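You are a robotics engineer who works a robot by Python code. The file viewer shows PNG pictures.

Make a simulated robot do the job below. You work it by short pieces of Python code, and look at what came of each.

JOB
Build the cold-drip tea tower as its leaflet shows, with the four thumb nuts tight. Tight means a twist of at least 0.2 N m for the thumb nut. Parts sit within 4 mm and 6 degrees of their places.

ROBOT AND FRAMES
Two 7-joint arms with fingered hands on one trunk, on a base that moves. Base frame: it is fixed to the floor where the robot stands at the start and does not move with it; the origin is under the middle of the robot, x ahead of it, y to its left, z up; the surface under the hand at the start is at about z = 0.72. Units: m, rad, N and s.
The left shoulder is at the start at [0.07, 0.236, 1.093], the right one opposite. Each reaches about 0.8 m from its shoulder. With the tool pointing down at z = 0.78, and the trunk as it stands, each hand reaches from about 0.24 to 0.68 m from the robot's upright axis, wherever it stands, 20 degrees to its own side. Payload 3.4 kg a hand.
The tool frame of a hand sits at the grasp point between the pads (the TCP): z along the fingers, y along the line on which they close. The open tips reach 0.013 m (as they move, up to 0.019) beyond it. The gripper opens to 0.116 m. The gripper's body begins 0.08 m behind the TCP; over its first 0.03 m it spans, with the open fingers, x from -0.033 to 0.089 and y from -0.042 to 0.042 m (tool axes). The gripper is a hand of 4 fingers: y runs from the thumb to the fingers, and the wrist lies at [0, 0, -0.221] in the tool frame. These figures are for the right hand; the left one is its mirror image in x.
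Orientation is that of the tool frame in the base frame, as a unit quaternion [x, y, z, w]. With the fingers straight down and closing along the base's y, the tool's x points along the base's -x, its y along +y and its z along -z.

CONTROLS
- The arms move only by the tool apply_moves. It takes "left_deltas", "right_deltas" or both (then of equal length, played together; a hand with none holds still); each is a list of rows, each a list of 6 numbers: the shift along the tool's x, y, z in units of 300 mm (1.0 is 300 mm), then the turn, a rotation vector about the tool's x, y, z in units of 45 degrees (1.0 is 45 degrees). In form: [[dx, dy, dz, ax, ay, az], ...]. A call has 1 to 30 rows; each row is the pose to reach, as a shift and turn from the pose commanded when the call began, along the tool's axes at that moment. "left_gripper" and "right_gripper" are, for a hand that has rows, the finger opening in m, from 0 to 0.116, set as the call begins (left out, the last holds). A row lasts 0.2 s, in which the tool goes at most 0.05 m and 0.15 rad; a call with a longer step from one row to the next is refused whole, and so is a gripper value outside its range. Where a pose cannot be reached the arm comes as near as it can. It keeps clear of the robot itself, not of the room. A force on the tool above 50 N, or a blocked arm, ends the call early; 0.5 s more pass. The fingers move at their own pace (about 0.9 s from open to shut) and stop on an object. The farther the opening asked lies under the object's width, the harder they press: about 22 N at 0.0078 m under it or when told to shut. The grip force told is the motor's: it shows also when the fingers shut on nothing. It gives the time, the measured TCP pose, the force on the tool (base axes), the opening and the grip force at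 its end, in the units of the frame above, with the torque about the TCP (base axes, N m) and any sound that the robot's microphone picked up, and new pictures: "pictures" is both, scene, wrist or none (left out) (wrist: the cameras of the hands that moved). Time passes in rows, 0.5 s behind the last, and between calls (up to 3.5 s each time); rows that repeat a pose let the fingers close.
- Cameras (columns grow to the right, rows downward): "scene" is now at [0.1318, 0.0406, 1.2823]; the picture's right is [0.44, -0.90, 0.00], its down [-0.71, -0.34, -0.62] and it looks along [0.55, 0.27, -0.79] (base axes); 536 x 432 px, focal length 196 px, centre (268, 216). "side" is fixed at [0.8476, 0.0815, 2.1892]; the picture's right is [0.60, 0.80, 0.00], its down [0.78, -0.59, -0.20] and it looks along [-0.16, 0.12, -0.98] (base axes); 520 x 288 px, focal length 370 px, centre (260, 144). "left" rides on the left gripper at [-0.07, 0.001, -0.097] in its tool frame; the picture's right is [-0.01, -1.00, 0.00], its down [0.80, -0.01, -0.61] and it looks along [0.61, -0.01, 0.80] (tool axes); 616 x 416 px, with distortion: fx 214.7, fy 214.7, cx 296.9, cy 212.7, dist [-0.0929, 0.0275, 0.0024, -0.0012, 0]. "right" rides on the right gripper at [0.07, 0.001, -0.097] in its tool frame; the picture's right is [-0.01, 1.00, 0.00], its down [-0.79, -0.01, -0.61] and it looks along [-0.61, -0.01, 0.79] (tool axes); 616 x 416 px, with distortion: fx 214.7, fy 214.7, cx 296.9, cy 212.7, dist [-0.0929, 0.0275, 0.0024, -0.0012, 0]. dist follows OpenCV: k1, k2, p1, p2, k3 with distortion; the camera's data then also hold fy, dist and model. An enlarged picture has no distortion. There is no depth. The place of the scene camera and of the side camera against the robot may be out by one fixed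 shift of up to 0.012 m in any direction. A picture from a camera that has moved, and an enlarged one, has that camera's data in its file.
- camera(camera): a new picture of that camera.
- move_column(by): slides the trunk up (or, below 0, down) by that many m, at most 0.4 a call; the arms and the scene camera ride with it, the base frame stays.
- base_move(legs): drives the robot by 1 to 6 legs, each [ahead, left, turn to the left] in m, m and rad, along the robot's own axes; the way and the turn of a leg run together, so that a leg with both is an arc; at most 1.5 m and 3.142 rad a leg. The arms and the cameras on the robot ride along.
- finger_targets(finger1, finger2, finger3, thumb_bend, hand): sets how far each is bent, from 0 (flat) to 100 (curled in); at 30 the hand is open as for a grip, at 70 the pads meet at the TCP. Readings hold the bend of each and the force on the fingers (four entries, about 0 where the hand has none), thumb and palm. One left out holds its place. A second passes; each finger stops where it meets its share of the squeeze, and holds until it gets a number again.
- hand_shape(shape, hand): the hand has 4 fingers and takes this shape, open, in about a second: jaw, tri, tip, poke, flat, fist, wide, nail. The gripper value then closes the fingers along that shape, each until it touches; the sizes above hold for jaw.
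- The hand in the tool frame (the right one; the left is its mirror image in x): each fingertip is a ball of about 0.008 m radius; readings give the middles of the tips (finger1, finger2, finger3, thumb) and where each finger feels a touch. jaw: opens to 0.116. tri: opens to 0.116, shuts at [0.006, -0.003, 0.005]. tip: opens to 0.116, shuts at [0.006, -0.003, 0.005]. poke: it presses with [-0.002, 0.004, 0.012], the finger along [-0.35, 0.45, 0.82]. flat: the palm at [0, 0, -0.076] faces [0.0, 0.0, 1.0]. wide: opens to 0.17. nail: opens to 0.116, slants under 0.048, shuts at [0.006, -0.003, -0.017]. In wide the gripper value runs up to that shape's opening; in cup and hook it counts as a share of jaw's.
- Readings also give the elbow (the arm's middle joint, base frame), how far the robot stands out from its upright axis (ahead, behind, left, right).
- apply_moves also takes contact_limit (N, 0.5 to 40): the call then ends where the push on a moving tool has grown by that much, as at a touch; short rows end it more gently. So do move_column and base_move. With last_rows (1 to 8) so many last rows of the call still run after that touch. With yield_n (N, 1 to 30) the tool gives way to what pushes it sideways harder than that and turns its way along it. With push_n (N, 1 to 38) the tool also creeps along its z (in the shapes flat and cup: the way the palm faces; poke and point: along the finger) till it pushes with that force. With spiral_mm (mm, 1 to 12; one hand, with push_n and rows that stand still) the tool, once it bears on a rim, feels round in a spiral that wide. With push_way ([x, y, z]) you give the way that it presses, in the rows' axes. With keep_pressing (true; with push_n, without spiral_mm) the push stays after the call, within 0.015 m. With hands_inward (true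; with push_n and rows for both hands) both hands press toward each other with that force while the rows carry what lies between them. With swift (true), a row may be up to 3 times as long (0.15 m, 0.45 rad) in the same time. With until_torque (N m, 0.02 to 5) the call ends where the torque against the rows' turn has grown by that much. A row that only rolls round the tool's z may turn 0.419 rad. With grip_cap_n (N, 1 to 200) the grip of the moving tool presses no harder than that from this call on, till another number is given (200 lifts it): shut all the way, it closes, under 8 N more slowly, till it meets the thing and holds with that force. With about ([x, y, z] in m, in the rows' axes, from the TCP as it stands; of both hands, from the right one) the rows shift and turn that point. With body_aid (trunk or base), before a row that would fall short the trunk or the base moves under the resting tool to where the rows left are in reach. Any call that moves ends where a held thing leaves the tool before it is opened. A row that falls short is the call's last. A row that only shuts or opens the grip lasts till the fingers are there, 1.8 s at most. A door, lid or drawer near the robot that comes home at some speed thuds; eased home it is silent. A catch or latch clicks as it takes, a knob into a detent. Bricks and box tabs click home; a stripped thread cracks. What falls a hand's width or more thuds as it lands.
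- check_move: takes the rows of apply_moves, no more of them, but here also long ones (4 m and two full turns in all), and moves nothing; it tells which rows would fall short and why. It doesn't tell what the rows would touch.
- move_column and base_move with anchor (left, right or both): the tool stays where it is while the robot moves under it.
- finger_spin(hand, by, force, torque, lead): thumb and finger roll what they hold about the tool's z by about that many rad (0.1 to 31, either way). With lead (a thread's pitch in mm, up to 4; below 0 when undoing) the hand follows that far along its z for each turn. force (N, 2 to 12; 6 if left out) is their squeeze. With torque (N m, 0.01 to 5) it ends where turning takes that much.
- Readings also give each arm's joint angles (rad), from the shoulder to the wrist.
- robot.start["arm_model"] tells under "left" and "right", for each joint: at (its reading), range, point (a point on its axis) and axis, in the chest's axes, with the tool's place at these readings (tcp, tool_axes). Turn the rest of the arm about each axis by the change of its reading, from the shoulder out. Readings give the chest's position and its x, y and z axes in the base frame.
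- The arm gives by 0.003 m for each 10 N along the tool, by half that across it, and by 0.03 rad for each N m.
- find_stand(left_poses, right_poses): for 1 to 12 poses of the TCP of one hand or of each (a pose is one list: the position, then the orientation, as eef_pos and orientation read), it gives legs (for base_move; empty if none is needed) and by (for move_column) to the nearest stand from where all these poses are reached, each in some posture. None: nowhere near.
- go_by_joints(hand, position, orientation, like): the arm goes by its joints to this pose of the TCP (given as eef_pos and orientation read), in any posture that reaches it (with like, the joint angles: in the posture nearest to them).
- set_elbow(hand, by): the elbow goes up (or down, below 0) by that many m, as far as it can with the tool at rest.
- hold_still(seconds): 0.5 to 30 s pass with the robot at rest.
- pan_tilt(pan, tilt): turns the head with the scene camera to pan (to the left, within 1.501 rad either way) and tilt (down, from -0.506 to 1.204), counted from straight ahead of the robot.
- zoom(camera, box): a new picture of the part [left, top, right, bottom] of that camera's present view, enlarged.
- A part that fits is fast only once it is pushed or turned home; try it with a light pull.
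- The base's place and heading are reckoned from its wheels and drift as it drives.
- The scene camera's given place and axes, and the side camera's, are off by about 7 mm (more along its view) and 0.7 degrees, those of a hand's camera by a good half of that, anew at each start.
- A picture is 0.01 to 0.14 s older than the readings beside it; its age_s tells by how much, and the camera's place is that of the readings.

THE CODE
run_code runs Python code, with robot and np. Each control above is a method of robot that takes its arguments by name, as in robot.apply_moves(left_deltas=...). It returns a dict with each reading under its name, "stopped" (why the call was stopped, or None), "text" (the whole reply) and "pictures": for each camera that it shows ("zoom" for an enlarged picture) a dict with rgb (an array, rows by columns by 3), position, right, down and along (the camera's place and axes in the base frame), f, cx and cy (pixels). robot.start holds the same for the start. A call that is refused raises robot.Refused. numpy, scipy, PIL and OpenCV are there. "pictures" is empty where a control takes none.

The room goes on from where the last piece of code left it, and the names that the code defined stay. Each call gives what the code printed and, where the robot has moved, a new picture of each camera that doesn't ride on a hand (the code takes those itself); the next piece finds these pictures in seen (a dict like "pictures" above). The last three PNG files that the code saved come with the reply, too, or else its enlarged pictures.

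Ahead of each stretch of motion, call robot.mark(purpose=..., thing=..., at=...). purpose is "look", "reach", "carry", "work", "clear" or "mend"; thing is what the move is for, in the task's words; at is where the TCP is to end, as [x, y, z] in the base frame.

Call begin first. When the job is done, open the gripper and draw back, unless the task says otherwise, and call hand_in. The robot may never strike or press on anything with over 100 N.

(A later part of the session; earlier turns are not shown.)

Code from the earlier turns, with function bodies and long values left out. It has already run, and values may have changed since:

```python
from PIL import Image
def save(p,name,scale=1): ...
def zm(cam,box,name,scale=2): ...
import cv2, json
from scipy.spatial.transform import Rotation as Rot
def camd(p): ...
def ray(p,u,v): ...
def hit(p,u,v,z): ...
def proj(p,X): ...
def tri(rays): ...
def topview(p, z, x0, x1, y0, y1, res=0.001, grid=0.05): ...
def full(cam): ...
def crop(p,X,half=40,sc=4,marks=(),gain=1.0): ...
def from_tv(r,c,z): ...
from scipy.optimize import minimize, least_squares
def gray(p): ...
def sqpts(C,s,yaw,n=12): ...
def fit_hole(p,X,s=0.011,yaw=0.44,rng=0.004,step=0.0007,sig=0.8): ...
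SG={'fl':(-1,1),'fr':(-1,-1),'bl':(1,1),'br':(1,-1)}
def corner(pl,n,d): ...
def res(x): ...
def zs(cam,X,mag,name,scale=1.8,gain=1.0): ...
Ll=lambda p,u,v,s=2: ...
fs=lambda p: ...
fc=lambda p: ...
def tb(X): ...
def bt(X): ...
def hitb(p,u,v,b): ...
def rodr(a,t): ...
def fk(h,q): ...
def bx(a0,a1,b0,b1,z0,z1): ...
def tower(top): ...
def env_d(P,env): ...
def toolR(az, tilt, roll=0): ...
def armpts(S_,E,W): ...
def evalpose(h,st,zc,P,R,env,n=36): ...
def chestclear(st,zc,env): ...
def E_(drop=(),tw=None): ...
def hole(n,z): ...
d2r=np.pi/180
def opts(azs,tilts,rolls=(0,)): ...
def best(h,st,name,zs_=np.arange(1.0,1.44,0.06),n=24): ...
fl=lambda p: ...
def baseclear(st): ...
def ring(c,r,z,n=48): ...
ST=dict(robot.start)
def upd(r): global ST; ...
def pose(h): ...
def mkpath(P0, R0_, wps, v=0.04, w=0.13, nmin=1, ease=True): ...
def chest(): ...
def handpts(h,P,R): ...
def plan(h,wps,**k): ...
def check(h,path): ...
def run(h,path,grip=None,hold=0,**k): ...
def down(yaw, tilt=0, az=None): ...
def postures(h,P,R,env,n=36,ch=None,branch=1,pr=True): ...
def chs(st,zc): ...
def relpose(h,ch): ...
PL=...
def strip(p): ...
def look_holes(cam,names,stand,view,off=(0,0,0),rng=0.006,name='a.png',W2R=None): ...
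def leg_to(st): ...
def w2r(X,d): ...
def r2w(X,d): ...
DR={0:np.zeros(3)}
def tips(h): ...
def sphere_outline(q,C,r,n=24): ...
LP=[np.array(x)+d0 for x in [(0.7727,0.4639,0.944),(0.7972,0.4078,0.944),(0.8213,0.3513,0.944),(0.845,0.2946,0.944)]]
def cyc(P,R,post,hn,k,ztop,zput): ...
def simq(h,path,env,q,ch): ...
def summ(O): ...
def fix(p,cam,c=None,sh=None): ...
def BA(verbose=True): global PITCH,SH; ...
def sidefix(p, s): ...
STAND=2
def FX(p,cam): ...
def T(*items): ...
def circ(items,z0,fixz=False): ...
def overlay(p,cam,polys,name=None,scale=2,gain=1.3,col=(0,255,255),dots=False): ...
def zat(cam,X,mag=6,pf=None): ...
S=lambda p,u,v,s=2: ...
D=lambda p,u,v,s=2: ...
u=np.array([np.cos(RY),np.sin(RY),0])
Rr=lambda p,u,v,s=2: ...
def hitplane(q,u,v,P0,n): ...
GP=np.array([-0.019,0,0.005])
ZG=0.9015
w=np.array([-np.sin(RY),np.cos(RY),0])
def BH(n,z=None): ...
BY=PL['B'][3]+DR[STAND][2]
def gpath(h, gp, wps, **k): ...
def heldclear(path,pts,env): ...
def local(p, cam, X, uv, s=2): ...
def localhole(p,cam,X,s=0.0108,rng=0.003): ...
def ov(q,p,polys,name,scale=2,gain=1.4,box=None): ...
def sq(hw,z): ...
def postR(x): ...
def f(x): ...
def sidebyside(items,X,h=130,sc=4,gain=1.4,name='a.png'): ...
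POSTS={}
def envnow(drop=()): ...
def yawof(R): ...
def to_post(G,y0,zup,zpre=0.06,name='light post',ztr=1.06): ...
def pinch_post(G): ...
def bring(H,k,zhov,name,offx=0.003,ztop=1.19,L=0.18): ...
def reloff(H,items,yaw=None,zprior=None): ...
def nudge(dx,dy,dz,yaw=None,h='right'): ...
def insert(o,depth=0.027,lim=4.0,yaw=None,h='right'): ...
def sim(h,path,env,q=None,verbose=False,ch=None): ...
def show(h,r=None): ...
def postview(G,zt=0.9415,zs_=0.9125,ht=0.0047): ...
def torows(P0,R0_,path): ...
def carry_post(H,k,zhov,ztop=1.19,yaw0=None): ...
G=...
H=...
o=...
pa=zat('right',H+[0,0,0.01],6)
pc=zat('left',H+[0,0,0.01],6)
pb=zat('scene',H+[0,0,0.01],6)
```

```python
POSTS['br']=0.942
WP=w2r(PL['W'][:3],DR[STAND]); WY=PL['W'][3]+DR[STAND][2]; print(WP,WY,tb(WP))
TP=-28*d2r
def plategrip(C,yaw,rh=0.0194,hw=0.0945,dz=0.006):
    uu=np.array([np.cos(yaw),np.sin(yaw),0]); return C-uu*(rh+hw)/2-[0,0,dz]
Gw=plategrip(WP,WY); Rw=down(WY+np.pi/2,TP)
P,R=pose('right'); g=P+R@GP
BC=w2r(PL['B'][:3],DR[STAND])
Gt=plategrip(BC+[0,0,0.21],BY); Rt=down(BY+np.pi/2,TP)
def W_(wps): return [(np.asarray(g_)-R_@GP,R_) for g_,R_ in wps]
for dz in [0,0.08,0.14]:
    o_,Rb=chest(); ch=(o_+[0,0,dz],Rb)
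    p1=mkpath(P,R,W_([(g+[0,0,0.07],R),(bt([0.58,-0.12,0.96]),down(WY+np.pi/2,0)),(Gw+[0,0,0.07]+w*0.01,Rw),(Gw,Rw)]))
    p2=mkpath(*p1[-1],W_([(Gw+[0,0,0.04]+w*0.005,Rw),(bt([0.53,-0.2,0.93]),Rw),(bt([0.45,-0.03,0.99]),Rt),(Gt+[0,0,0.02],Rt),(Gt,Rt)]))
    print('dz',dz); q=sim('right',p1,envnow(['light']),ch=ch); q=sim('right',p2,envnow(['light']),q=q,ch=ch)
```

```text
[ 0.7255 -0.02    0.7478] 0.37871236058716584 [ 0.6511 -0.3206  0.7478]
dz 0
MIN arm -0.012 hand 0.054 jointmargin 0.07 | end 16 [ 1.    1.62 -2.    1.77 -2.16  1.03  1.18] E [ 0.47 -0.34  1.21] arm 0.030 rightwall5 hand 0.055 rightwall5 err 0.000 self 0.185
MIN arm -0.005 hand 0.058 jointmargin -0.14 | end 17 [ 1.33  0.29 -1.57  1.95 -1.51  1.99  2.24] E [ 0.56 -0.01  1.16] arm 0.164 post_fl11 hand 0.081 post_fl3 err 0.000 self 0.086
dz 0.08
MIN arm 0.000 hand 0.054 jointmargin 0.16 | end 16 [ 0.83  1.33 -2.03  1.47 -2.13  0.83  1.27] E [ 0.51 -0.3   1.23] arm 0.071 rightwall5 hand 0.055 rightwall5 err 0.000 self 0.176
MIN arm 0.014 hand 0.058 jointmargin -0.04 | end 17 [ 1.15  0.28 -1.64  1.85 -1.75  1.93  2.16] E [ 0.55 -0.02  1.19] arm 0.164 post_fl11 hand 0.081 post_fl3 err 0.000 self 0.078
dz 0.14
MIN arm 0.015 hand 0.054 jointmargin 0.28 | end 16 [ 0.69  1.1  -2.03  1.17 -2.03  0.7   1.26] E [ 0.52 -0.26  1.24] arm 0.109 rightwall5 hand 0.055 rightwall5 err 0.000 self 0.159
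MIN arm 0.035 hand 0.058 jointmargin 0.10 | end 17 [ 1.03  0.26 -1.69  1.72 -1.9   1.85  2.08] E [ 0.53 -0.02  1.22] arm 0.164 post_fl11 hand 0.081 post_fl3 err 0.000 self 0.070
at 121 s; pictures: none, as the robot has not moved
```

```python
for dz in [0.14,0.18]:
    o_,Rb=chest(); ch=(o_+[0,0,dz],Rb); P1=P+[0,0,dz]
    p1=mkpath(P1,R,W_([(bt([0.56,0.02,0.975]),down(BY+np.pi/2,0.05)),(bt([0.59,-0.08,0.89]),down(WY+np.pi/2,-0.2)),(bt([0.60,-0.22,0.83]),Rw),(Gw+[0,0,0.05]+w*0.005,Rw),(Gw,Rw)]))
    p2=mkpath(*p1[-1],W_([(Gw+[0,0,0.04]+w*0.005,Rw),(bt([0.53,-0.2,0.86]),Rw),(bt([0.47,-0.06,0.97]),Rt),(Gt+[0,0,0.02],Rt),(Gt,Rt)]))
    print('dz',dz); q=sim('right',p1,envnow(['light']),ch=ch,verbose=True); q=sim('right',p2,envnow(['light']),q=q,ch=ch,verbose=True)
```

```text
dz 0.14
0 [ 1.21  1.36 -1.64  2.31 -1.91  1.09  1.52] E [ 0.53 -0.29  1.33] arm 0.082 rightwall5 hand 0.155 post_br4 err 0.000 self 0.164
3 [ 1.11  1.34 -1.75  2.12 -2.02  1.14  1.46] E [ 0.53 -0.29  1.32] arm 0.082 rightwall5 hand 0.120 post_br3 err 0.000 self 0.176
6 [ 1.02  1.3  -1.84  1.88 -2.09  1.13  1.45] E [ 0.53 -0.28  1.31] arm 0.087 rightwall5 hand 0.089 leaflet4 err 0.000 self 0.174
9 [ 0.93  1.28 -1.93  1.66 -2.14  1.1   1.38] E [ 0.52 -0.28  1.29] arm 0.087 rightwall5 hand 0.117 leaflet0 err 0.000 self 0.172
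12 [ 0.78  1.27 -2.01  1.39 -2.11  0.8   1.28] E [ 0.51 -0.29  1.28] arm 0.082 rightwall5 hand 0.059 rightwall5 err 0.000 self 0.172
14 [ 0.68  1.1  -2.02  1.17 -2.03  0.7   1.25] E [ 0.51 -0.26  1.24] arm 0.108 rightwall5 hand 0.055 rightwall5 err 0.000 self 0.159
MIN arm 0.074 hand 0.055 jointmargin 0.21
0 [ 0.74  1.19 -2.02  1.29 -2.08  0.75  1.28] E [ 0.52 -0.27  1.26] arm 0.094 rightwall5 hand 0.057 rightwall5 err 0.000 self 0.167
3 [ 0.88  1.38 -1.98  1.79 -2.25  1.07  1.48] E [ 0.51 -0.3   1.31] arm 0.065 rightwall5 hand 0.127 rightwall5 err 0.000 self 0.178
6 [ 0.96  1.37 -1.93  2.14 -2.27  1.38  1.66] E [ 0.51 -0.3   1.31] arm 0.070 rightwall5 hand 0.170 post_br1 err 0.000 self 0.155
9 [ 1.06  1.22 -1.83  2.36 -2.13  1.69  1.81] E [ 0.54 -0.26  1.3 ] arm 0.106 rightwall5 hand 0.148 post_br4 err 0.000 self 0.091
12 [ 1.06  0.76 -1.74  2.19 -1.97  1.82  2.04] E [ 0.56 -0.15  1.25] arm 0.187 post_fr11 hand 0.100 post_fr3 err 0.000 self 0.106
15 [ 1.05  0.34 -1.67  1.85 -1.88  1.89  2.11] E [ 0.54 -0.04  1.23] arm 0.184 post_fl11 hand 0.107 post_fl3 err 0.000 self 0.081
17 [ 1.03  0.26 -1.68  1.72 -1.9   1.85  2.08] E [ 0.53 -0.02  1.22] arm 0.164 post_fl11 hand 0.081 post_fl3 err 0.000 self 0.070
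MIN arm 0.065 hand 0.057 jointmargin 0.12
dz 0.18
0 [ 1.2   1.34 -1.65  2.3  -1.93  1.07  1.53] E [ 0.53 -0.28  1.37] arm 0.085 rightwall5 hand 0.188 post_br4 err 0.000 self 0.162
3 [ 1.08  1.28 -1.77  2.09 -2.07  1.05  1.48] E [ 0.53 -0.27  1.35] arm 0.095 rightwall5 hand 0.124 post_br3 err 0.000 self 0.172
6 [ 0.98  1.22 -1.85  1.82 -2.1   1.04  1.48] E [ 0.53 -0.26  1.33] arm 0.104 rightwall5 hand 0.091 leaflet4 err 0.000 self 0.168
9 [ 0.9   1.18 -1.93  1.58 -2.12  1.02  1.41] E [ 0.53 -0.26  1.31] arm 0.107 rightwall5 hand 0.115 leaflet1 err 0.000 self 0.165
12 [ 0.76  1.18 -2.    1.34 -2.1   0.82  1.31] E [ 0.52 -0.27  1.3 ] arm 0.098 rightwall5 hand 0.083 rightwall5 err 0.000 self 0.166
15 [ 0.57  0.92 -1.99  0.88 -1.89  0.62  1.14] E [ 0.5  -0.23  1.24] arm 0.133 globe11 hand 0.055 rightwall5 err 0.000 self 0.141
15 [ 0.57  0.92 -1.99  0.88 -1.89  0.62  1.14] E [ 0.5  -0.23  1.24] arm 0.133 globe11 hand 0.055 rightwall5 err 0.000 self 0.141
MIN arm 0.085 hand 0.055 jointmargin 0.21
0 [ 0.64  1.03 -2.01  1.06 -1.98  0.67  1.22] E [ 0.51 -0.25  1.26] arm 0.120 rightwall5 hand 0.057 rightwall5 err 0.000 self 0.152
3 [ 0.81  1.25 -2.    1.63 -2.24  0.98  1.51] E [ 0.52 -0.28  1.32] arm 0.087 rightwall5 hand 0.127 rightwall5 err 0.000 self 0.171
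6 [ 0.91  1.26 -1.96  2.   -2.3   1.3   1.69] E [ 0.52 -0.28  1.33] arm 0.089 rightwall5 hand 0.170 post_br1 err 0.000 self 0.172
9 [ 1.01  1.15 -1.88  2.24 -2.2   1.6   1.82] E [ 0.54 -0.25  1.32] arm 0.120 rightwall5 hand 0.148 post_br4 err 0.000 self 0.101
12 [ 1.    0.73 -1.79  2.08 -2.05  1.75  2.01] E [ 0.56 -0.14  1.28] arm 0.187 post_fr11 hand 0.100 post_fr3 err 0.000 self 0.111
15 [ 0.99  0.32 -1.71  1.75 -1.96  1.82  2.06] E [ 0.53 -0.04  1.25] arm 0.184 post_fl11 hand 0.107 post_fl3 err 0.000 self 0.076
17 [ 0.97  0.23 -1.72  1.62 -1.98  1.78  2.02] E [ 0.52 -0.02  1.25] arm 0.164 post_fl11 hand 0.081 post_fl3 err 0.000 self 0.063
MIN arm 0.087 hand 0.057 jointmargin 0.19
at 121 s; pictures: none, as the robot has not moved
```

```python
robot.mark(purpose='clear',thing='light post 4',at=[float(x) for x in P+[0,0,0.14]])
r=run('right',[(P,R)],grip=0.034)
r=upd(robot.move_column(by=0.14)); show('right')
robot.mark(purpose='reach',thing='brown plate',at=[float(x) for x in Gw-Rw@GP])
pth=plan('right',W_([(bt([0.56,0.02,0.975]),down(BY+np.pi/2,0.05)),(bt([0.59,-0.08,0.89]),down(WY+np.pi/2,-0.2)),(bt([0.60,-0.22,0.83]),Rw),(Gw+[0,0,0.04],Rw)]))
sim('right',pth,envnow(['light'])); c=check('right',pth); print(len(pth),c)
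if 'every row' in c:
    r=run('right',pth,grip=0.085); show('right'); print(pose('right')[0]-pth[-1][0],ST['right_fingertips'])
    pa=zat('right',WP-u*0.03,1.2)
    overlay(pa,'right',[ring(WP,0.0196,WP[2]),WP+sq(0.0945,0)@Rz(WY).T]+[corner([*WP,WY],n,0.15)+sq(0.0057,0)@Rz(WY).T for n in SG]+[sphere_outline(FX(pa,'right'),c_,0.008) for c_ in tips('right')],'a.png',gain=1.3)
```

```text
right t=125.0 stop: None | P [0.4568 0.2881 1.0419] tb [0.5353 0.0714 1.0419] z [-0.134  0.236 -0.962] yaw 2.074 F [-0.3, 0.3, -0.4] T [0.0, -0.01, 0.01] gap 0.0346 ff [0.0, 0.0, 0.0, 0.1, 0.0, 0.0] q [ 1.22  1.35 -1.62  2.34 -1.9   1.07  1.55] elbow [ 0.53 -0.29  1.33] chestz 1.3624 []
MIN arm 0.080 hand 0.055 jointmargin 0.21 | end 13 [ 0.77  1.26 -2.01  1.38 -2.11  0.8   1.27] E [ 0.51 -0.29  1.28] arm 0.081 rightwall5 hand 0.055 rightwall5 err 0.000 self 0.172
14 every row is in reach
right t=128.3 stop: None | P [ 0.6815 -0.0553  0.796 ] tb [ 0.5964 -0.3344  0.796 ] z [ 0.176 -0.429 -0.886] yaw 1.948 F [-0.4, 0.1, 0.1] T [-0.01, -0.03, -0.03] gap 0.0844 ff [0.0, 0.1, 0.0, 0.0, 0.0, 0.1] q [ 0.78  1.26 -2.02  1.38 -2.11  0.78  1.28] elbow [ 0.51 -0.29  1.28] chestz 1.3632 []
[ 0.0036 -0.0009  0.0009] [[0.0193, 0.0512, 0.0051], [-0.0194, 0.0506, 0.004], [-0.0189, -0.0497, 0.0049], [0.0192, -0.0513, 0.0058]]
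at 128 s; pictures: scene, side, a.png
```

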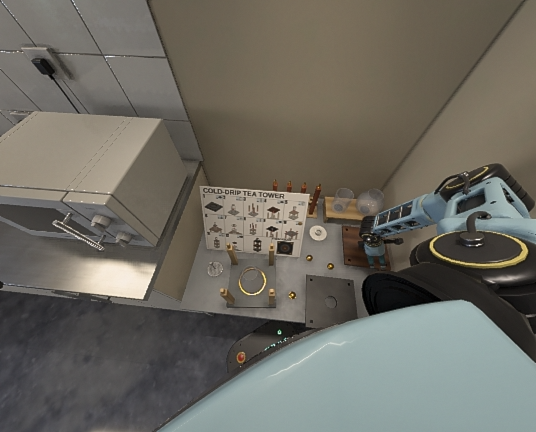

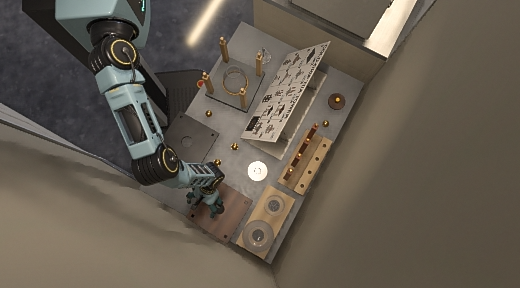

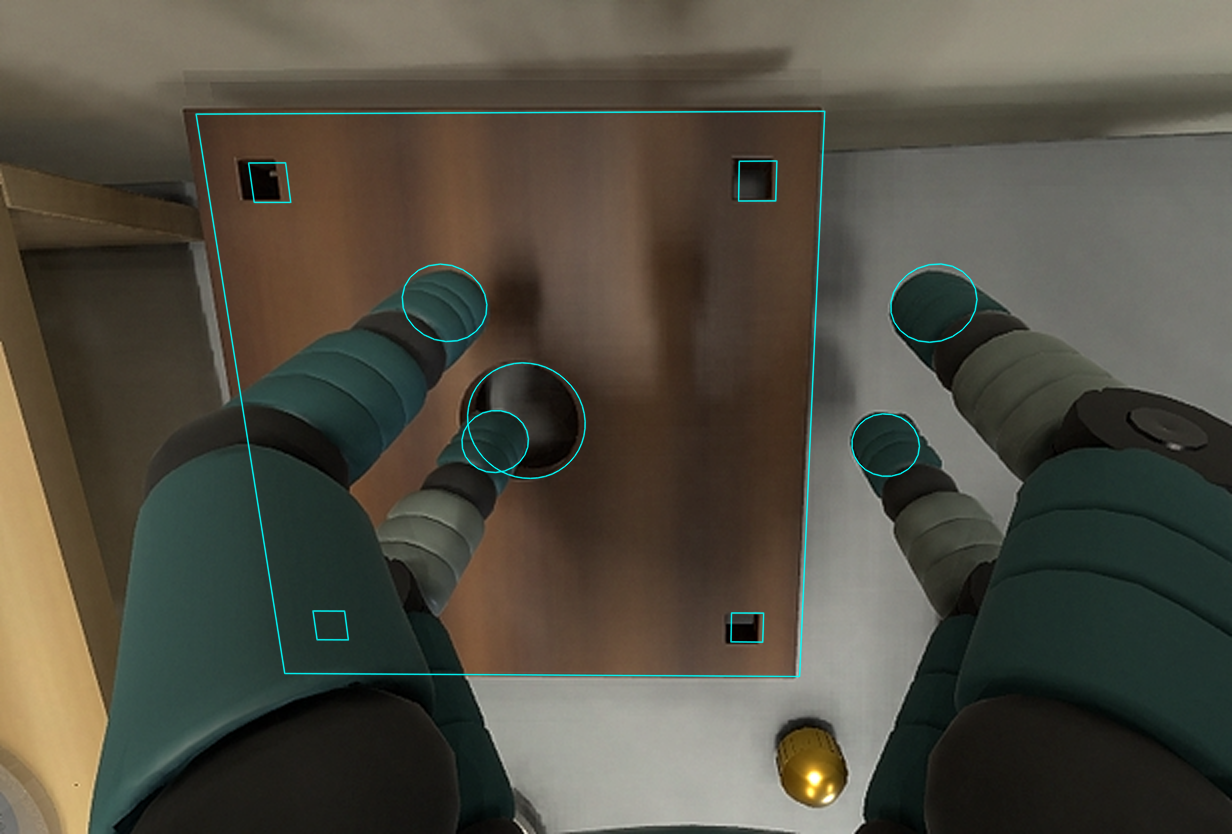

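```python
P,R=pose('right'); print('raw cam in tool',R.T@(pa['position']-P),R.T@pa['along'],R.T@pa['right'])
def fit_plate(views,C0,yaw0,s=0.0113,names=SG,rng=0.004,tilt=False):
    M=[]
    for p,q in views:
        for n in names:
            X=corner([*C0,yaw0],n,0.15); uv=proj(q,X)
            if not(15<uv[0]<p['rgb'].shape[1]-15 and 15<uv[1]<p['rgb'].shape[0]-15): continue
            C,ss,yw,sc=fit_hole({**q,'rgb':p['rgb']},X,s,yaw0,rng,0.001)
            print('  ',n,(C-X).round(4),round(ss,4),round(sc,2))
            if sc>0.8 and abs(ss-s)<0.0015: M.append((q,n,proj(q,C)))
    def f(x):
        Rp=Rot.from_rotvec([x[4],x[5],0]).as_matrix()@Rz(x[3])
        r=[]
        for q,n,uv in M: r+=list((proj(q,x[:3]+Rp@np.r_[np.array(SG[n])*0.075,0])-uv)/0.4)
        return r+[x[4]/(0.05 if tilt else 0.002),x[5]/(0.05 if tilt else 0.002)]
    r=least_squares(f,np.r_[C0,yaw0,0,0],x_scale=0.01); print('plate',r.x,'res',np.round(r.fun,1)); return r.x
q=FX(pa,'right'); x=fit_plate([(pa,q)],WP,WY,names=['fl','fr','br'])
C=x[:3]; Y=x[3]
for uv in [(184,108),(824,108),(795,677)]: print(Rz(-Y)@(hit(q,uv[0]/2,uv[1]/2,C[2])-C))
print('hole r',[np.linalg.norm(hit(q,a/2,b/2,C[2])-C).round(4) for a,b in [(461,418),(521,359),(580,420)]])
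print('grip target in tool',R.T@(plategrip(C,Y,0.02,0.0945)-P))
```

```text
raw cam in tool [ 0.0683  0.001  -0.097 ] [-0.6043 -0.0048  0.7967] [-0.0087  1.     -0.0007]
   fl [0.0008 0.003  0.    ] 0.0092 0.98
   fr [0.0019 0.0004 0.    ] 0.0126 0.84
   br [0.0031 0.0003 0.    ] 0.0115 0.98
plate [ 0.7277 -0.0194  0.7488  0.375  -0.      0.    ] res [-0.  0. -0.  0. -0.  0.]
[ 0.0949 -0.0951  0.    ]
[-0.0959 -0.095   0.    ]
[-0.0952  0.0938  0.    ]
hole r [np.float64(0.019), np.float64(0.0208), np.float64(0.0204)]
grip target in tool [-0.0393  0.0013  0.0394]
at 128 s; pictures: none, as the robot has not moved
```

```python
C=np.array([0.7275,-0.0195,0.7484]); Y=0.374
Gw=plategrip(C,Y,0.02,0.095,0.0062); Rw=down(Y+np.pi/2,TP); Tg=Gw-Rw@GP
pth=plan('right',[(Tg+[0,0,0.02],Rw),(Tg,Rw)],v=0.012)
r=run('right',pth,contact_limit=3.0); show('right'); print(pose('right')[0]-Tg)
pa=zat('right',C-u*0.05,1.3); save(pa,'a.png',1.6)
pb=zs('scene',C-u*0.05,6,'b.png',1.4,1.3)
```

```text
right t=130.4 stop: None | P [ 0.6785 -0.0524  0.7538] tb [ 0.5949 -0.3305  0.7538] z [ 0.168 -0.437 -0.884] yaw 1.951 F [-0.1, -0.1, -0.1] T [0.01, 0.0, 0.02] gap 0.0844 ff [0.0, 0.0, 0.0, 0.0, 0.0, 0.0] q [ 0.68  1.1  -2.01  1.16 -2.02  0.71  1.24] elbow [ 0.52 -0.26  1.24] chestz 1.3632 []
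[-0.0007  0.0015 -0.0017]
at 130 s; pictures: scene, side, a.png, b.png
```

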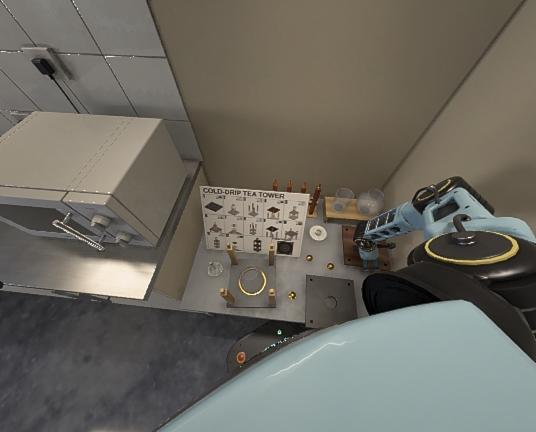

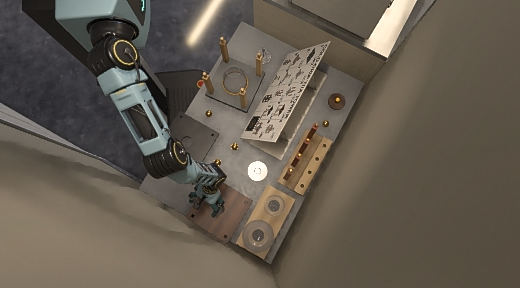

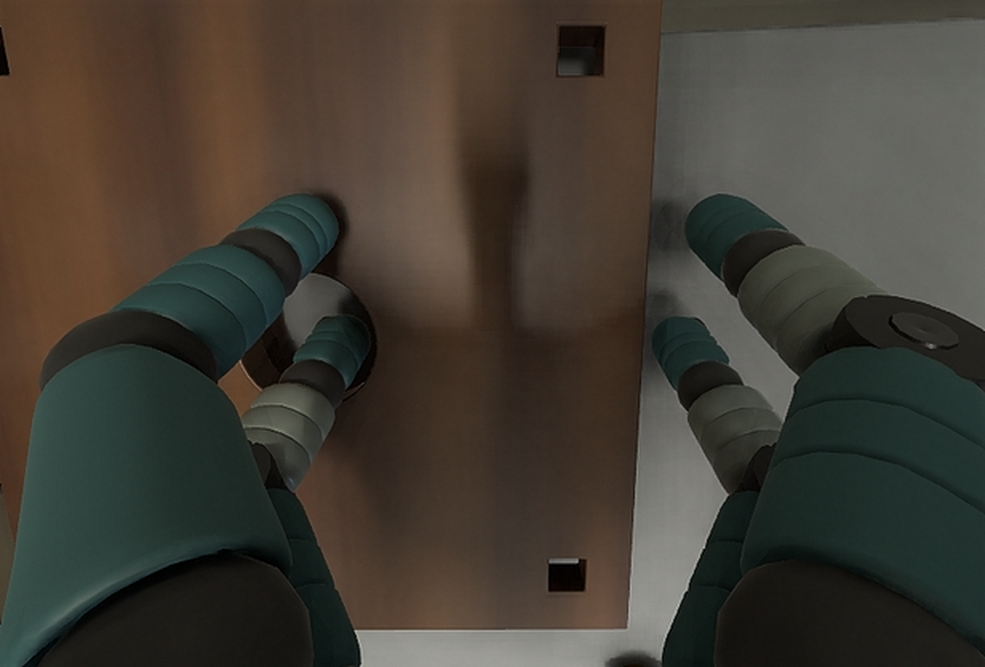

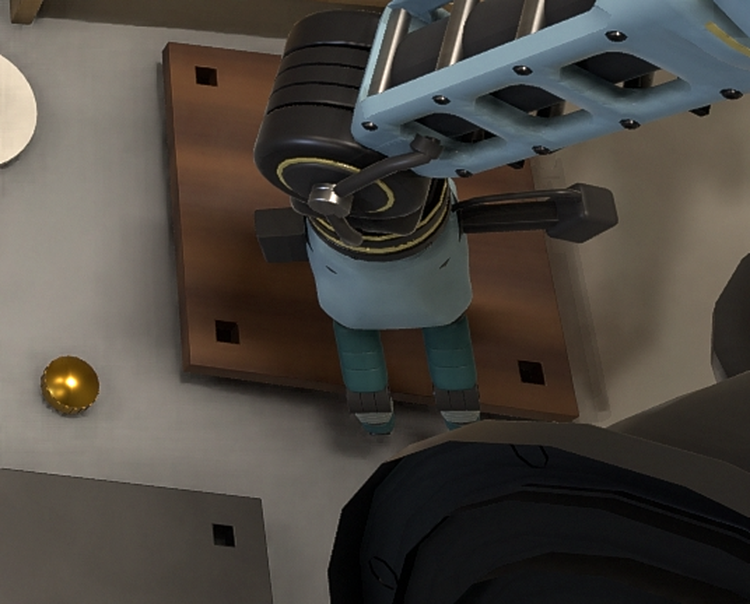

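```python
P,R=pose('right')
x=fit_plate([(pa,FX(pa,'right'))],C,Y,names=['fl','fr','br'],rng=0.003); print('grip in tool',R.T@(plategrip(x[:3],x[3],0.02,0.095,0.006)-P))
r=run('right',[(P,R)]*3,grip=0.060); show('right'); print(ST['right_fingertips'],ST.get('right_touch'),ST['right_grip_force'])
pa=zat('right',C-u*0.05,1.3); save(pa,'a.png',1.4)
```

```text
fl [0.0009 0.0016 0.    ] 0.0105 1.0
   fr [0.0017 0.0016 0.    ] 0.0122 0.85
plate [ 0.7287 -0.0176  0.7486  0.379  -0.     -0.    ] res [-0.  0.  0.  0. -0. -0.]
grip in tool [-0.0174 -0.0021  0.0034]
right t=132.9 stop: stopped in row 3 (right hand): the held thing left the tool; the commanded pose is now the measured one | P [ 0.6785 -0.0522  0.7536] tb [ 0.595  -0.3303  0.7536] z [ 0.169 -0.436 -0.884] yaw 1.950 F [-0.6, 0.0, -0.5] T [-0.04, -0.03, 0.0] gap 0.063 ff [0.0, 4.7, 4.8, 0.1, 0.0, 0.0] q [ 0.68  1.1  -2.01  1.16 -2.02  0.71  1.24] elbow [ 0.51 -0.26  1.24] chestz 1.3632 []
[[0.0186, 0.0377, 0.004], [-0.0194, 0.0439, 0.0053], [-0.0188, -0.0441, 0.0038], [0.0188, -0.0382, 0.0056]] [None, [-0.0188, 0.0377, 0.0038], [-0.019, -0.0384, 0.0043], None] 0.0
at 133 s; pictures: scene, side, a.png
```

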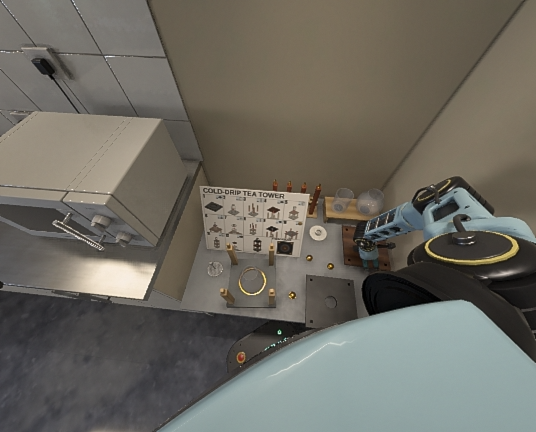

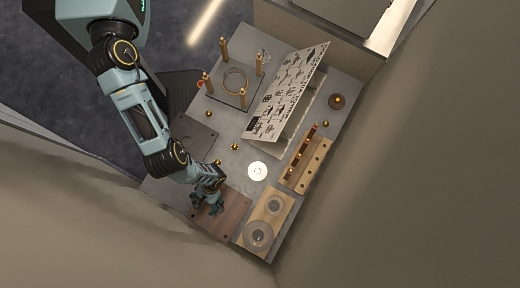

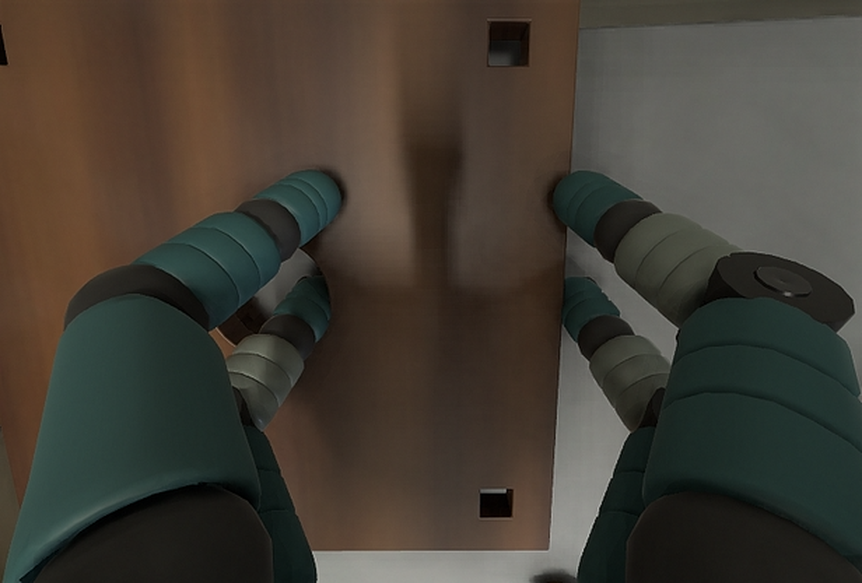

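```python
P,R=pose('right')
r=run('right',[(P,R)]*3,grip=0.0); show('right'); print(ST['right_fingertips'],ST.get('right_touch'),ST['right_grip_force'])
pa=zat('right',C-u*0.05,1.3); save(pa,'a.png',1.4)
```

```text
right t=134.7 stop: None | P [ 0.6786 -0.0522  0.7538] tb [ 0.5951 -0.3303  0.7538] z [ 0.168 -0.437 -0.884] yaw 1.951 F [0.4, -0.1, -0.2] T [-0.02, 0.0, 0.01] gap 0.0315 ff [0.0, 0.8, 0.8, 0.0, 0.6, 0.0] q [ 0.68  1.1  -2.01  1.16 -2.02  0.71  1.24] elbow [ 0.52 -0.26  1.24] chestz 1.3632 []
[[0.0188, 0.0148, 0.0049], [-0.0186, 0.0448, 0.0047], [-0.0193, -0.0454, 0.0047], [0.0193, -0.0136, 0.0055]] [None, [-0.0192, 0.0384, 0.0044], [-0.0189, -0.0382, 0.0041], [0.014, -0.0137, 0.0132]] 0.1
at 135 s; pictures: scene, side, a.png
```

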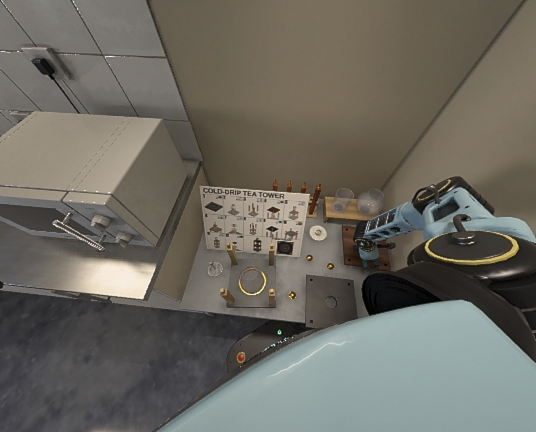

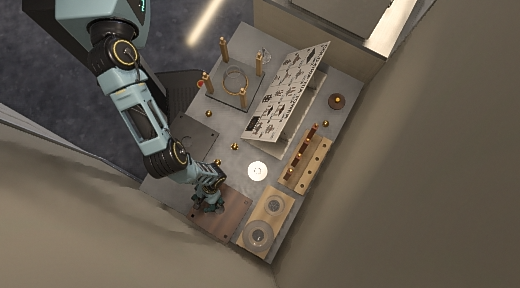

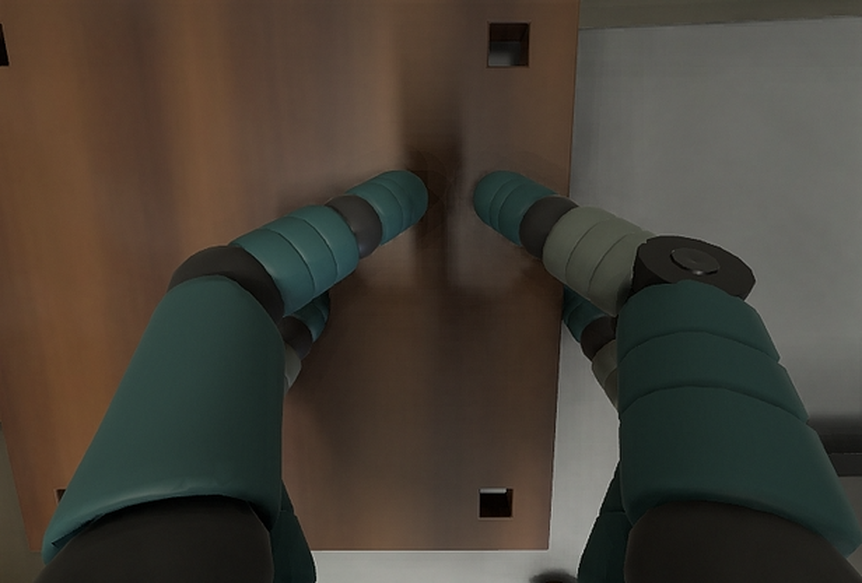

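```python
r=upd(robot.hold_still(seconds=0.6)); show('right'); print(ST['right_fingertips'],ST.get('right_touch'),ST['right_grip_force'],ST.get('right_mean force'))
pa=zat('right',C-u*0.05,1.3); save(pa,'a.png',1.4)
```

```text
right t=135.3 stop: None | P [ 0.6785 -0.052   0.7541] tb [ 0.5951 -0.3301  0.7541] z [ 0.169 -0.436 -0.884] yaw 1.952 F [-0.5, -1.0, 0.6] T [-0.05, 0.0, -0.02] gap 0.0204 ff [0.1, 0.9, 0.7, 0.2, 2.4, 0.1] q [ 0.68  1.1  -2.01  1.16 -2.02  0.71  1.24] elbow [ 0.52 -0.26  1.24] chestz 1.3632 []
[[0.0186, 0.0089, 0.0044], [-0.0186, 0.0448, 0.0047], [-0.0193, -0.0454, 0.0047], [0.0184, -0.0062, 0.0052]] [None, [-0.0196, 0.0381, 0.0041], [-0.0191, -0.0387, 0.0041], [0.0162, -0.0035, 0.0101]] 11.0 [0.85, -0.11, 0.53]
at 135 s; pictures: scene, side, a.png
```

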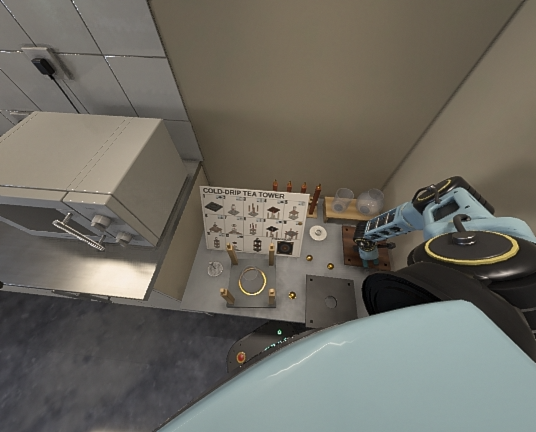

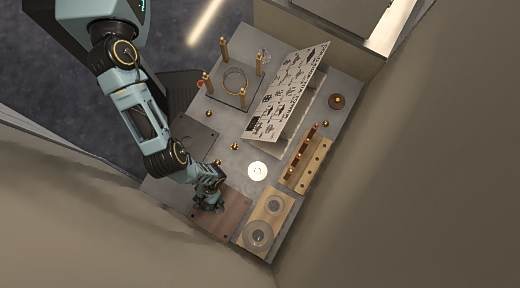

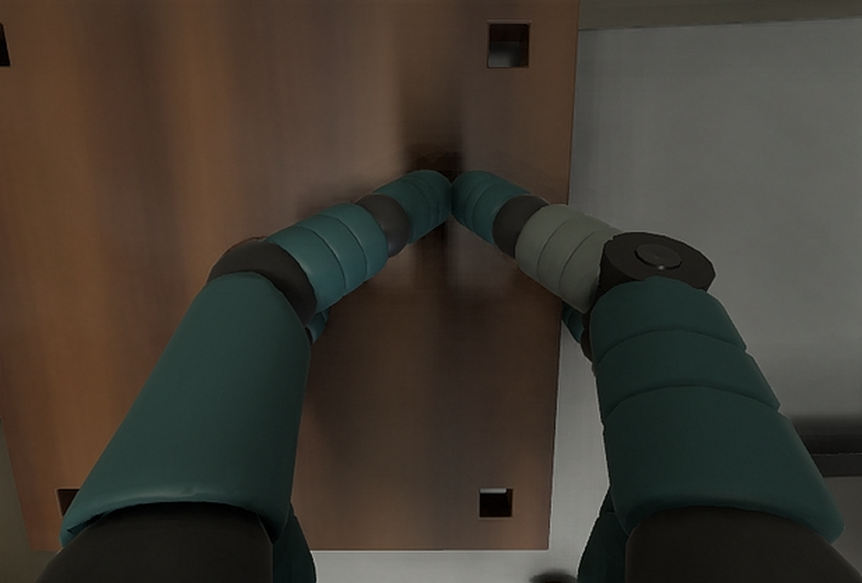

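```python
r=upd(robot.finger_targets(hand='right',finger1=15,thumb_bend=15,finger2=85,finger3=85)); show('right'); print(ST['right_fingertips'],ST.get('right_touch'),ST['right_grip_force'],ST['right_bend'])
pa=zat('right',C-u*0.05,1.3); save(pa,'a.png',1.4)
```

```text
right t=136.7 stop: None | P [ 0.6787 -0.0518  0.7557] tb [ 0.5953 -0.33    0.7557] z [ 0.17  -0.441 -0.881] yaw 1.952 F [0.3, -0.3, 4.2] T [0.05, -0.02, 0.0] gap 0.0967 ff [0.1, 6.6, 6.9, 0.0, 0.0, 0.1] q [ 0.69  1.1  -2.01  1.16 -2.02  0.71  1.24] elbow [ 0.52 -0.26  1.24] chestz 1.3631 []
[[0.0189, 0.0363, 0.0079], [-0.0184, 0.0429, 0.0048], [-0.018, -0.0438, 0.0051], [0.0179, -0.0741, 0.0]] [None, [-0.0193, 0.0368, 0.0052], [-0.0189, -0.0385, 0.0058], None] 6.8 [49.0, 46.0, 45.0, 30.0]
at 137 s; pictures: scene, side, a.png
```

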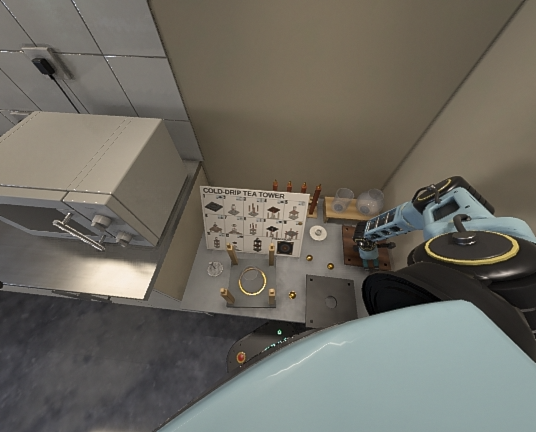

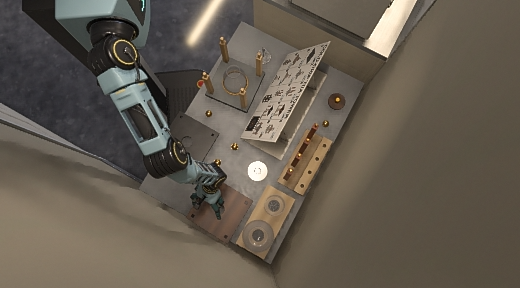

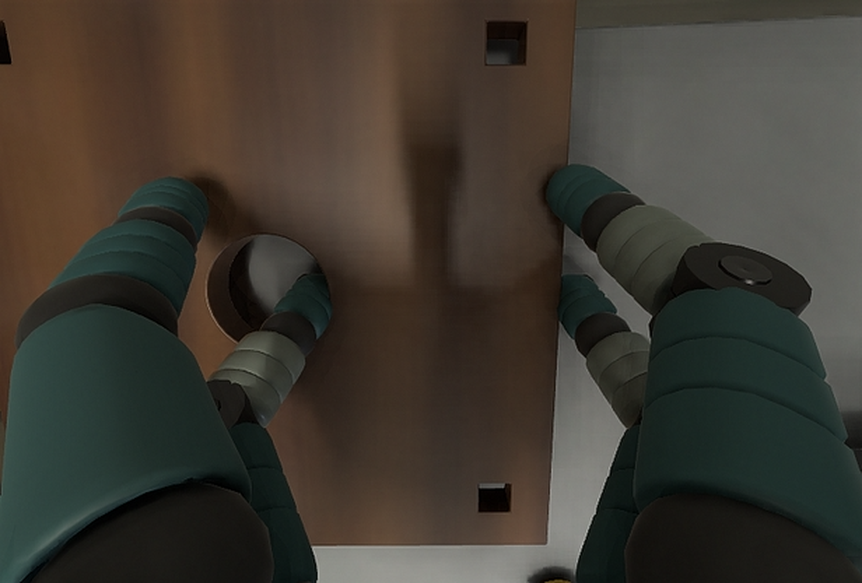

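```python
P,R=pose('right'); g=P+R@GP; TP=-35*d2r
pth=[]
for t in (31,33.5,35):
    R2=down(yawof(R),-t*d2r); pth.append((g+[0,0,0.0003]-R2@GP,R2))
sim('right',pth,envnow(['light']))
r=run('right',pth); show('right'); print(ST['right_fingertips'],ST['right_bend'])
P,R=pose('right')
r=run('right',[(P,R)]*8,grip=0.0); show('right'); print(ST['right_fingertips'],ST.get('right_touch'),ST['right_grip_force'])
pa=zat('right',C-u*0.05,1.3); save(pa,'a.png',1.4)
```

```text
MIN arm 0.114 hand 0.064 jointmargin 0.54 | end 2 [ 0.7   1.03 -2.03  1.13 -2.06  0.85  1.31] E [ 0.52 -0.24  1.23] arm 0.124 rightwall5 hand 0.074 rightwall5 err 0.000 self 0.152
right t=137.7 stop: None | P [ 0.6786 -0.0504  0.7563] tb [ 0.5958 -0.3287  0.7563] z [ 0.209 -0.529 -0.823] yaw 1.950 F [1.7, -0.9, 2.6] T [0.06, -0.04, -0.02] gap 0.1279 ff [0.0, 6.2, 7.1, 0.0, 0.1, 0.0] q [ 0.69  1.03 -2.02  1.13 -2.06  0.84  1.31] elbow [ 0.52 -0.24  1.23] chestz 1.3632 []
[[0.0187, 0.064, 0.002], [-0.0184, 0.0429, 0.0048], [-0.018, -0.0438, 0.0051], [0.0188, -0.0776, -0.0017]] [31.0, 46.0, 45.0, 6.0]
right t=139.8 stop: None | P [ 0.6781 -0.0506  0.756 ] tb [ 0.5953 -0.3287  0.756 ] z [ 0.204 -0.531 -0.822] yaw 1.948 F [-0.7, -0.3, 0.0] T [0.01, 0.0, 0.03] gap 0.069 ff [0.1, 0.2, 0.2, 0.1, 0.0, 0.0] q [ 0.69  1.03 -2.02  1.13 -2.06  0.84  1.31] elbow [ 0.52 -0.24  1.23] chestz 1.3632 []
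[[0.0189, 0.033, 0.005], [-0.0188, 0.044, 0.0051], [-0.0192, -0.0468, 0.0047], [0.0184, -0.0426, 0.0054]] None 0.0
at 141 s; pictures: scene, side, a.png
```

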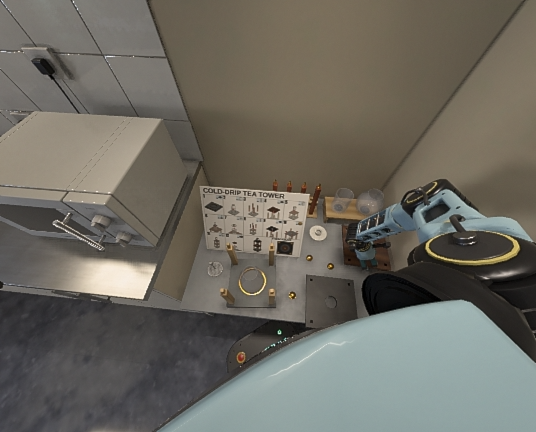

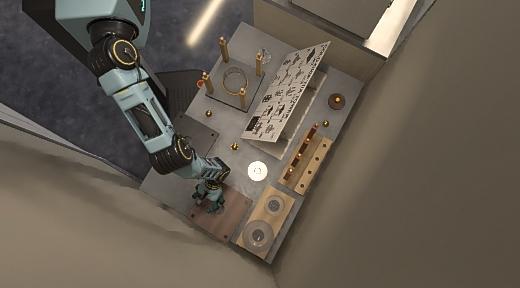

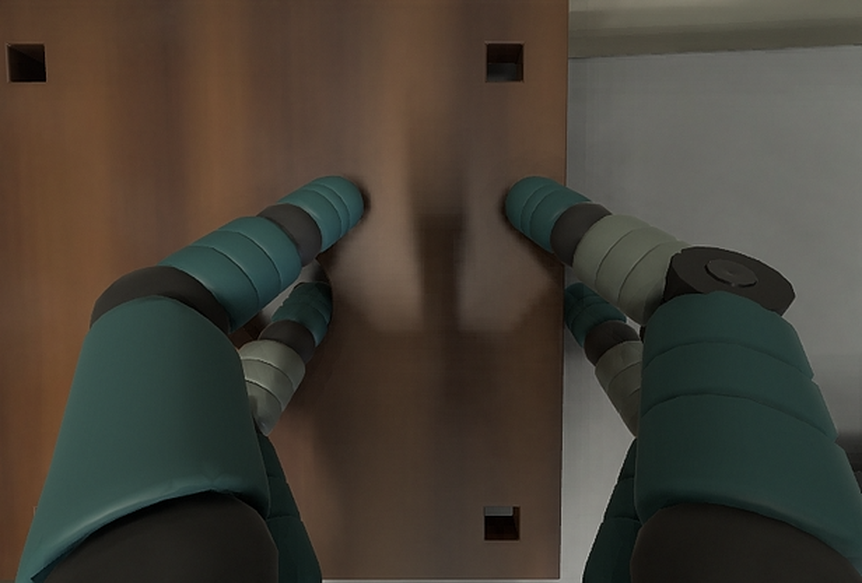

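```python
def wait_grip(h='right',idx=(1,2),need=15,n=6):
    for i in range(n):
        ff=ST[h+'_finger forces']
        if all(ff[k]>need for k in idx): return True
        upd(robot.hold_still(seconds=0.7))
    return all(ST[h+'_finger forces'][k]>need for k in idx)
print(wait_grip()); show('right'); print(ST['right_fingertips'],ST.get('right_touch'),ST['right_grip_force'],ST.get('right_mean force'))
pa=zat('right',C-u*0.05,1.3); save(pa,'a.png',1.4)
```

```text
True
right t=143.7 stop: None | P [ 0.6781 -0.0508  0.7559] tb [ 0.5952 -0.3289  0.7559] z [ 0.204 -0.531 -0.822] yaw 1.948 F [-0.8, -0.2, 0.1] T [0.01, -0.02, -0.02] gap 0.0233 ff [0.1, 18.9, 18.7, 0.0, 0.0, 0.0] q [ 0.69  1.02 -2.02  1.13 -2.06  0.84  1.31] elbow [ 0.52 -0.24  1.23] chestz 1.3632 []
[[0.0196, 0.0033, 0.0048], [-0.0186, 0.041, 0.0049], [-0.0192, -0.0436, 0.0048], [0.0189, -0.0062, 0.003]] [None, [-0.0191, 0.037, 0.0048], [-0.0191, -0.0388, 0.0048], None] 22.2 [0.04, -0.32, -0.51]
at 145 s; pictures: scene, side, a.png
```

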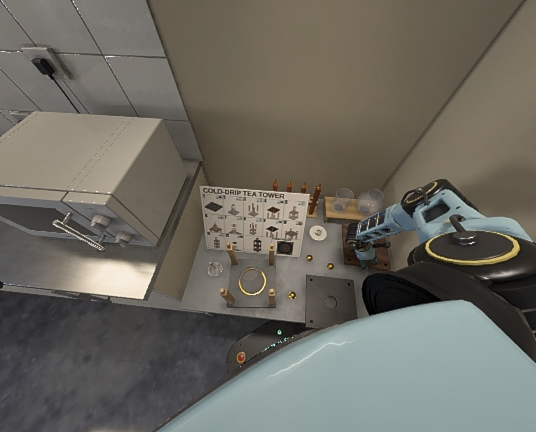

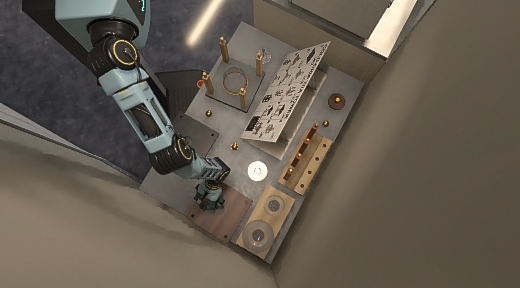

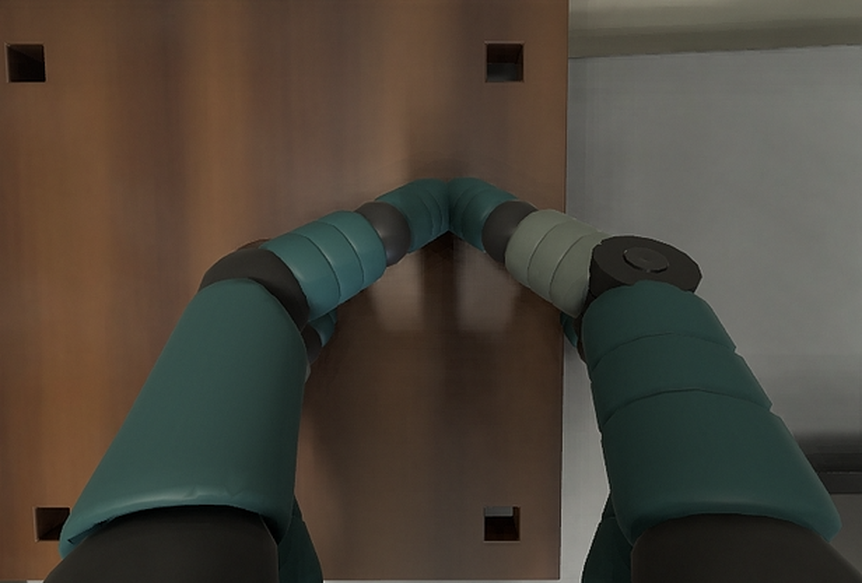

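```python
P,R=pose('right'); pa0=pa
robot.mark(purpose='carry',thing='brown plate',at=[float(x) for x in Gt-down(BY+np.pi/2,TP)@GP-[0,0,0.035]])
r=run('right',[(P+[0,0,z]+w*z*0.15,R) for z in (0.003,0.008,0.016,0.025)]); show('right'); print(ST['right_fingertips'],ST.get('right_touch'))
pa=zat('right',C-u*0.05+[0,0,0.025],1.3); save(pa,'a.png',1.4)
x=fit_plate([(pa,FX(pa,'right'))],C+[0,0,0.025]+w*0.004,Y,s=0.0115,rng=0.004,tilt=True)
pb=zs('side',C,4,'b.png',1.4,1.3)
```

```text
right t=146.7 stop: None | P [ 0.6772 -0.0469  0.7804] tb [ 0.596  -0.3249  0.7804] z [ 0.207 -0.532 -0.821] yaw 1.953 F [0.4, 0.2, -2.6] T [-0.09, 0.14, 0.01] gap 0.0233 ff [0.0, 18.9, 19.1, 0.0, 0.0, 0.1] q [ 0.75  1.12 -2.02  1.26 -2.1   0.9   1.32] elbow [ 0.52 -0.26  1.25] chestz 1.3632 []
[[0.0196, 0.0033, 0.0048], [-0.0186, 0.041, 0.0049], [-0.0192, -0.0436, 0.0048], [0.0189, -0.0062, 0.003]] [None, [-0.0185, 0.0367, 0.0046], [-0.0188, -0.0384, 0.0055], None]
   fl [0.0013 0.0015 0.    ] 0.0096 0.94
   fr [0.0026 0.0011 0.    ] 0.0123 0.69
   bl [ 0.0015 -0.0012  0.    ] 0.0095 0.83
   br [-0.0015  0.0008  0.    ] 0.0108 0.99
plate [ 0.7254 -0.0151  0.7726  0.374  -0.     -0.    ] res [ 0.  0. -0. -0.]
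at 150 s; pictures: scene, side, a.png, b.png
```

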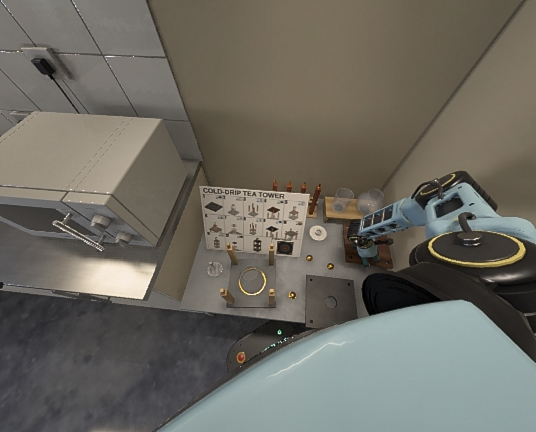

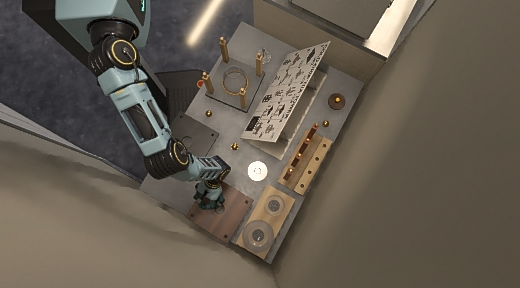

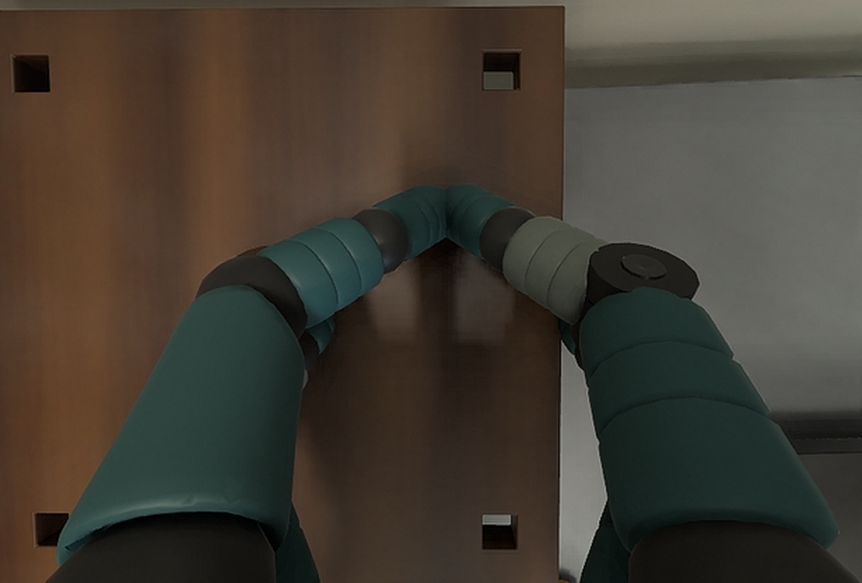

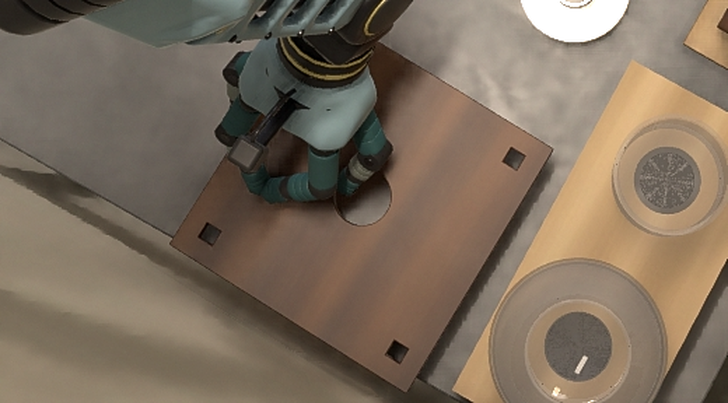

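```python
def tiles(cams_,pts,polyf,h=40,sc=3,name='a.png',gain=1.3):
    rows=[]; PP={}
    for cam in cams_:
        pf=FX(full(cam),cam); row=[]
        for n,X in pts.items():
            p=zat(cam,X,6,pf); PP[cam,n]=p; im=ov(FX(p,cam),p,polyf(n,X),None,sc,gain,box=(X,h*sc)).copy(); cv2.putText(im,cam+' '+n,(2,12),0,0.45,(255,255,0),1); row.append(im)
        rows.append(np.hstack(row))
    Image.fromarray(np.vstack(rows)).save(name); return PP
PP=tiles(['left','scene','side'],{n:BH(n,0.9415) for n in SG},lambda n,X:[X+sq(0.0049,0)@Rz(BY).T,X+sq(0.01,-0.029)@Rz(BY).T],h=45)
```

```text
at 158 s; pictures: a.png
```

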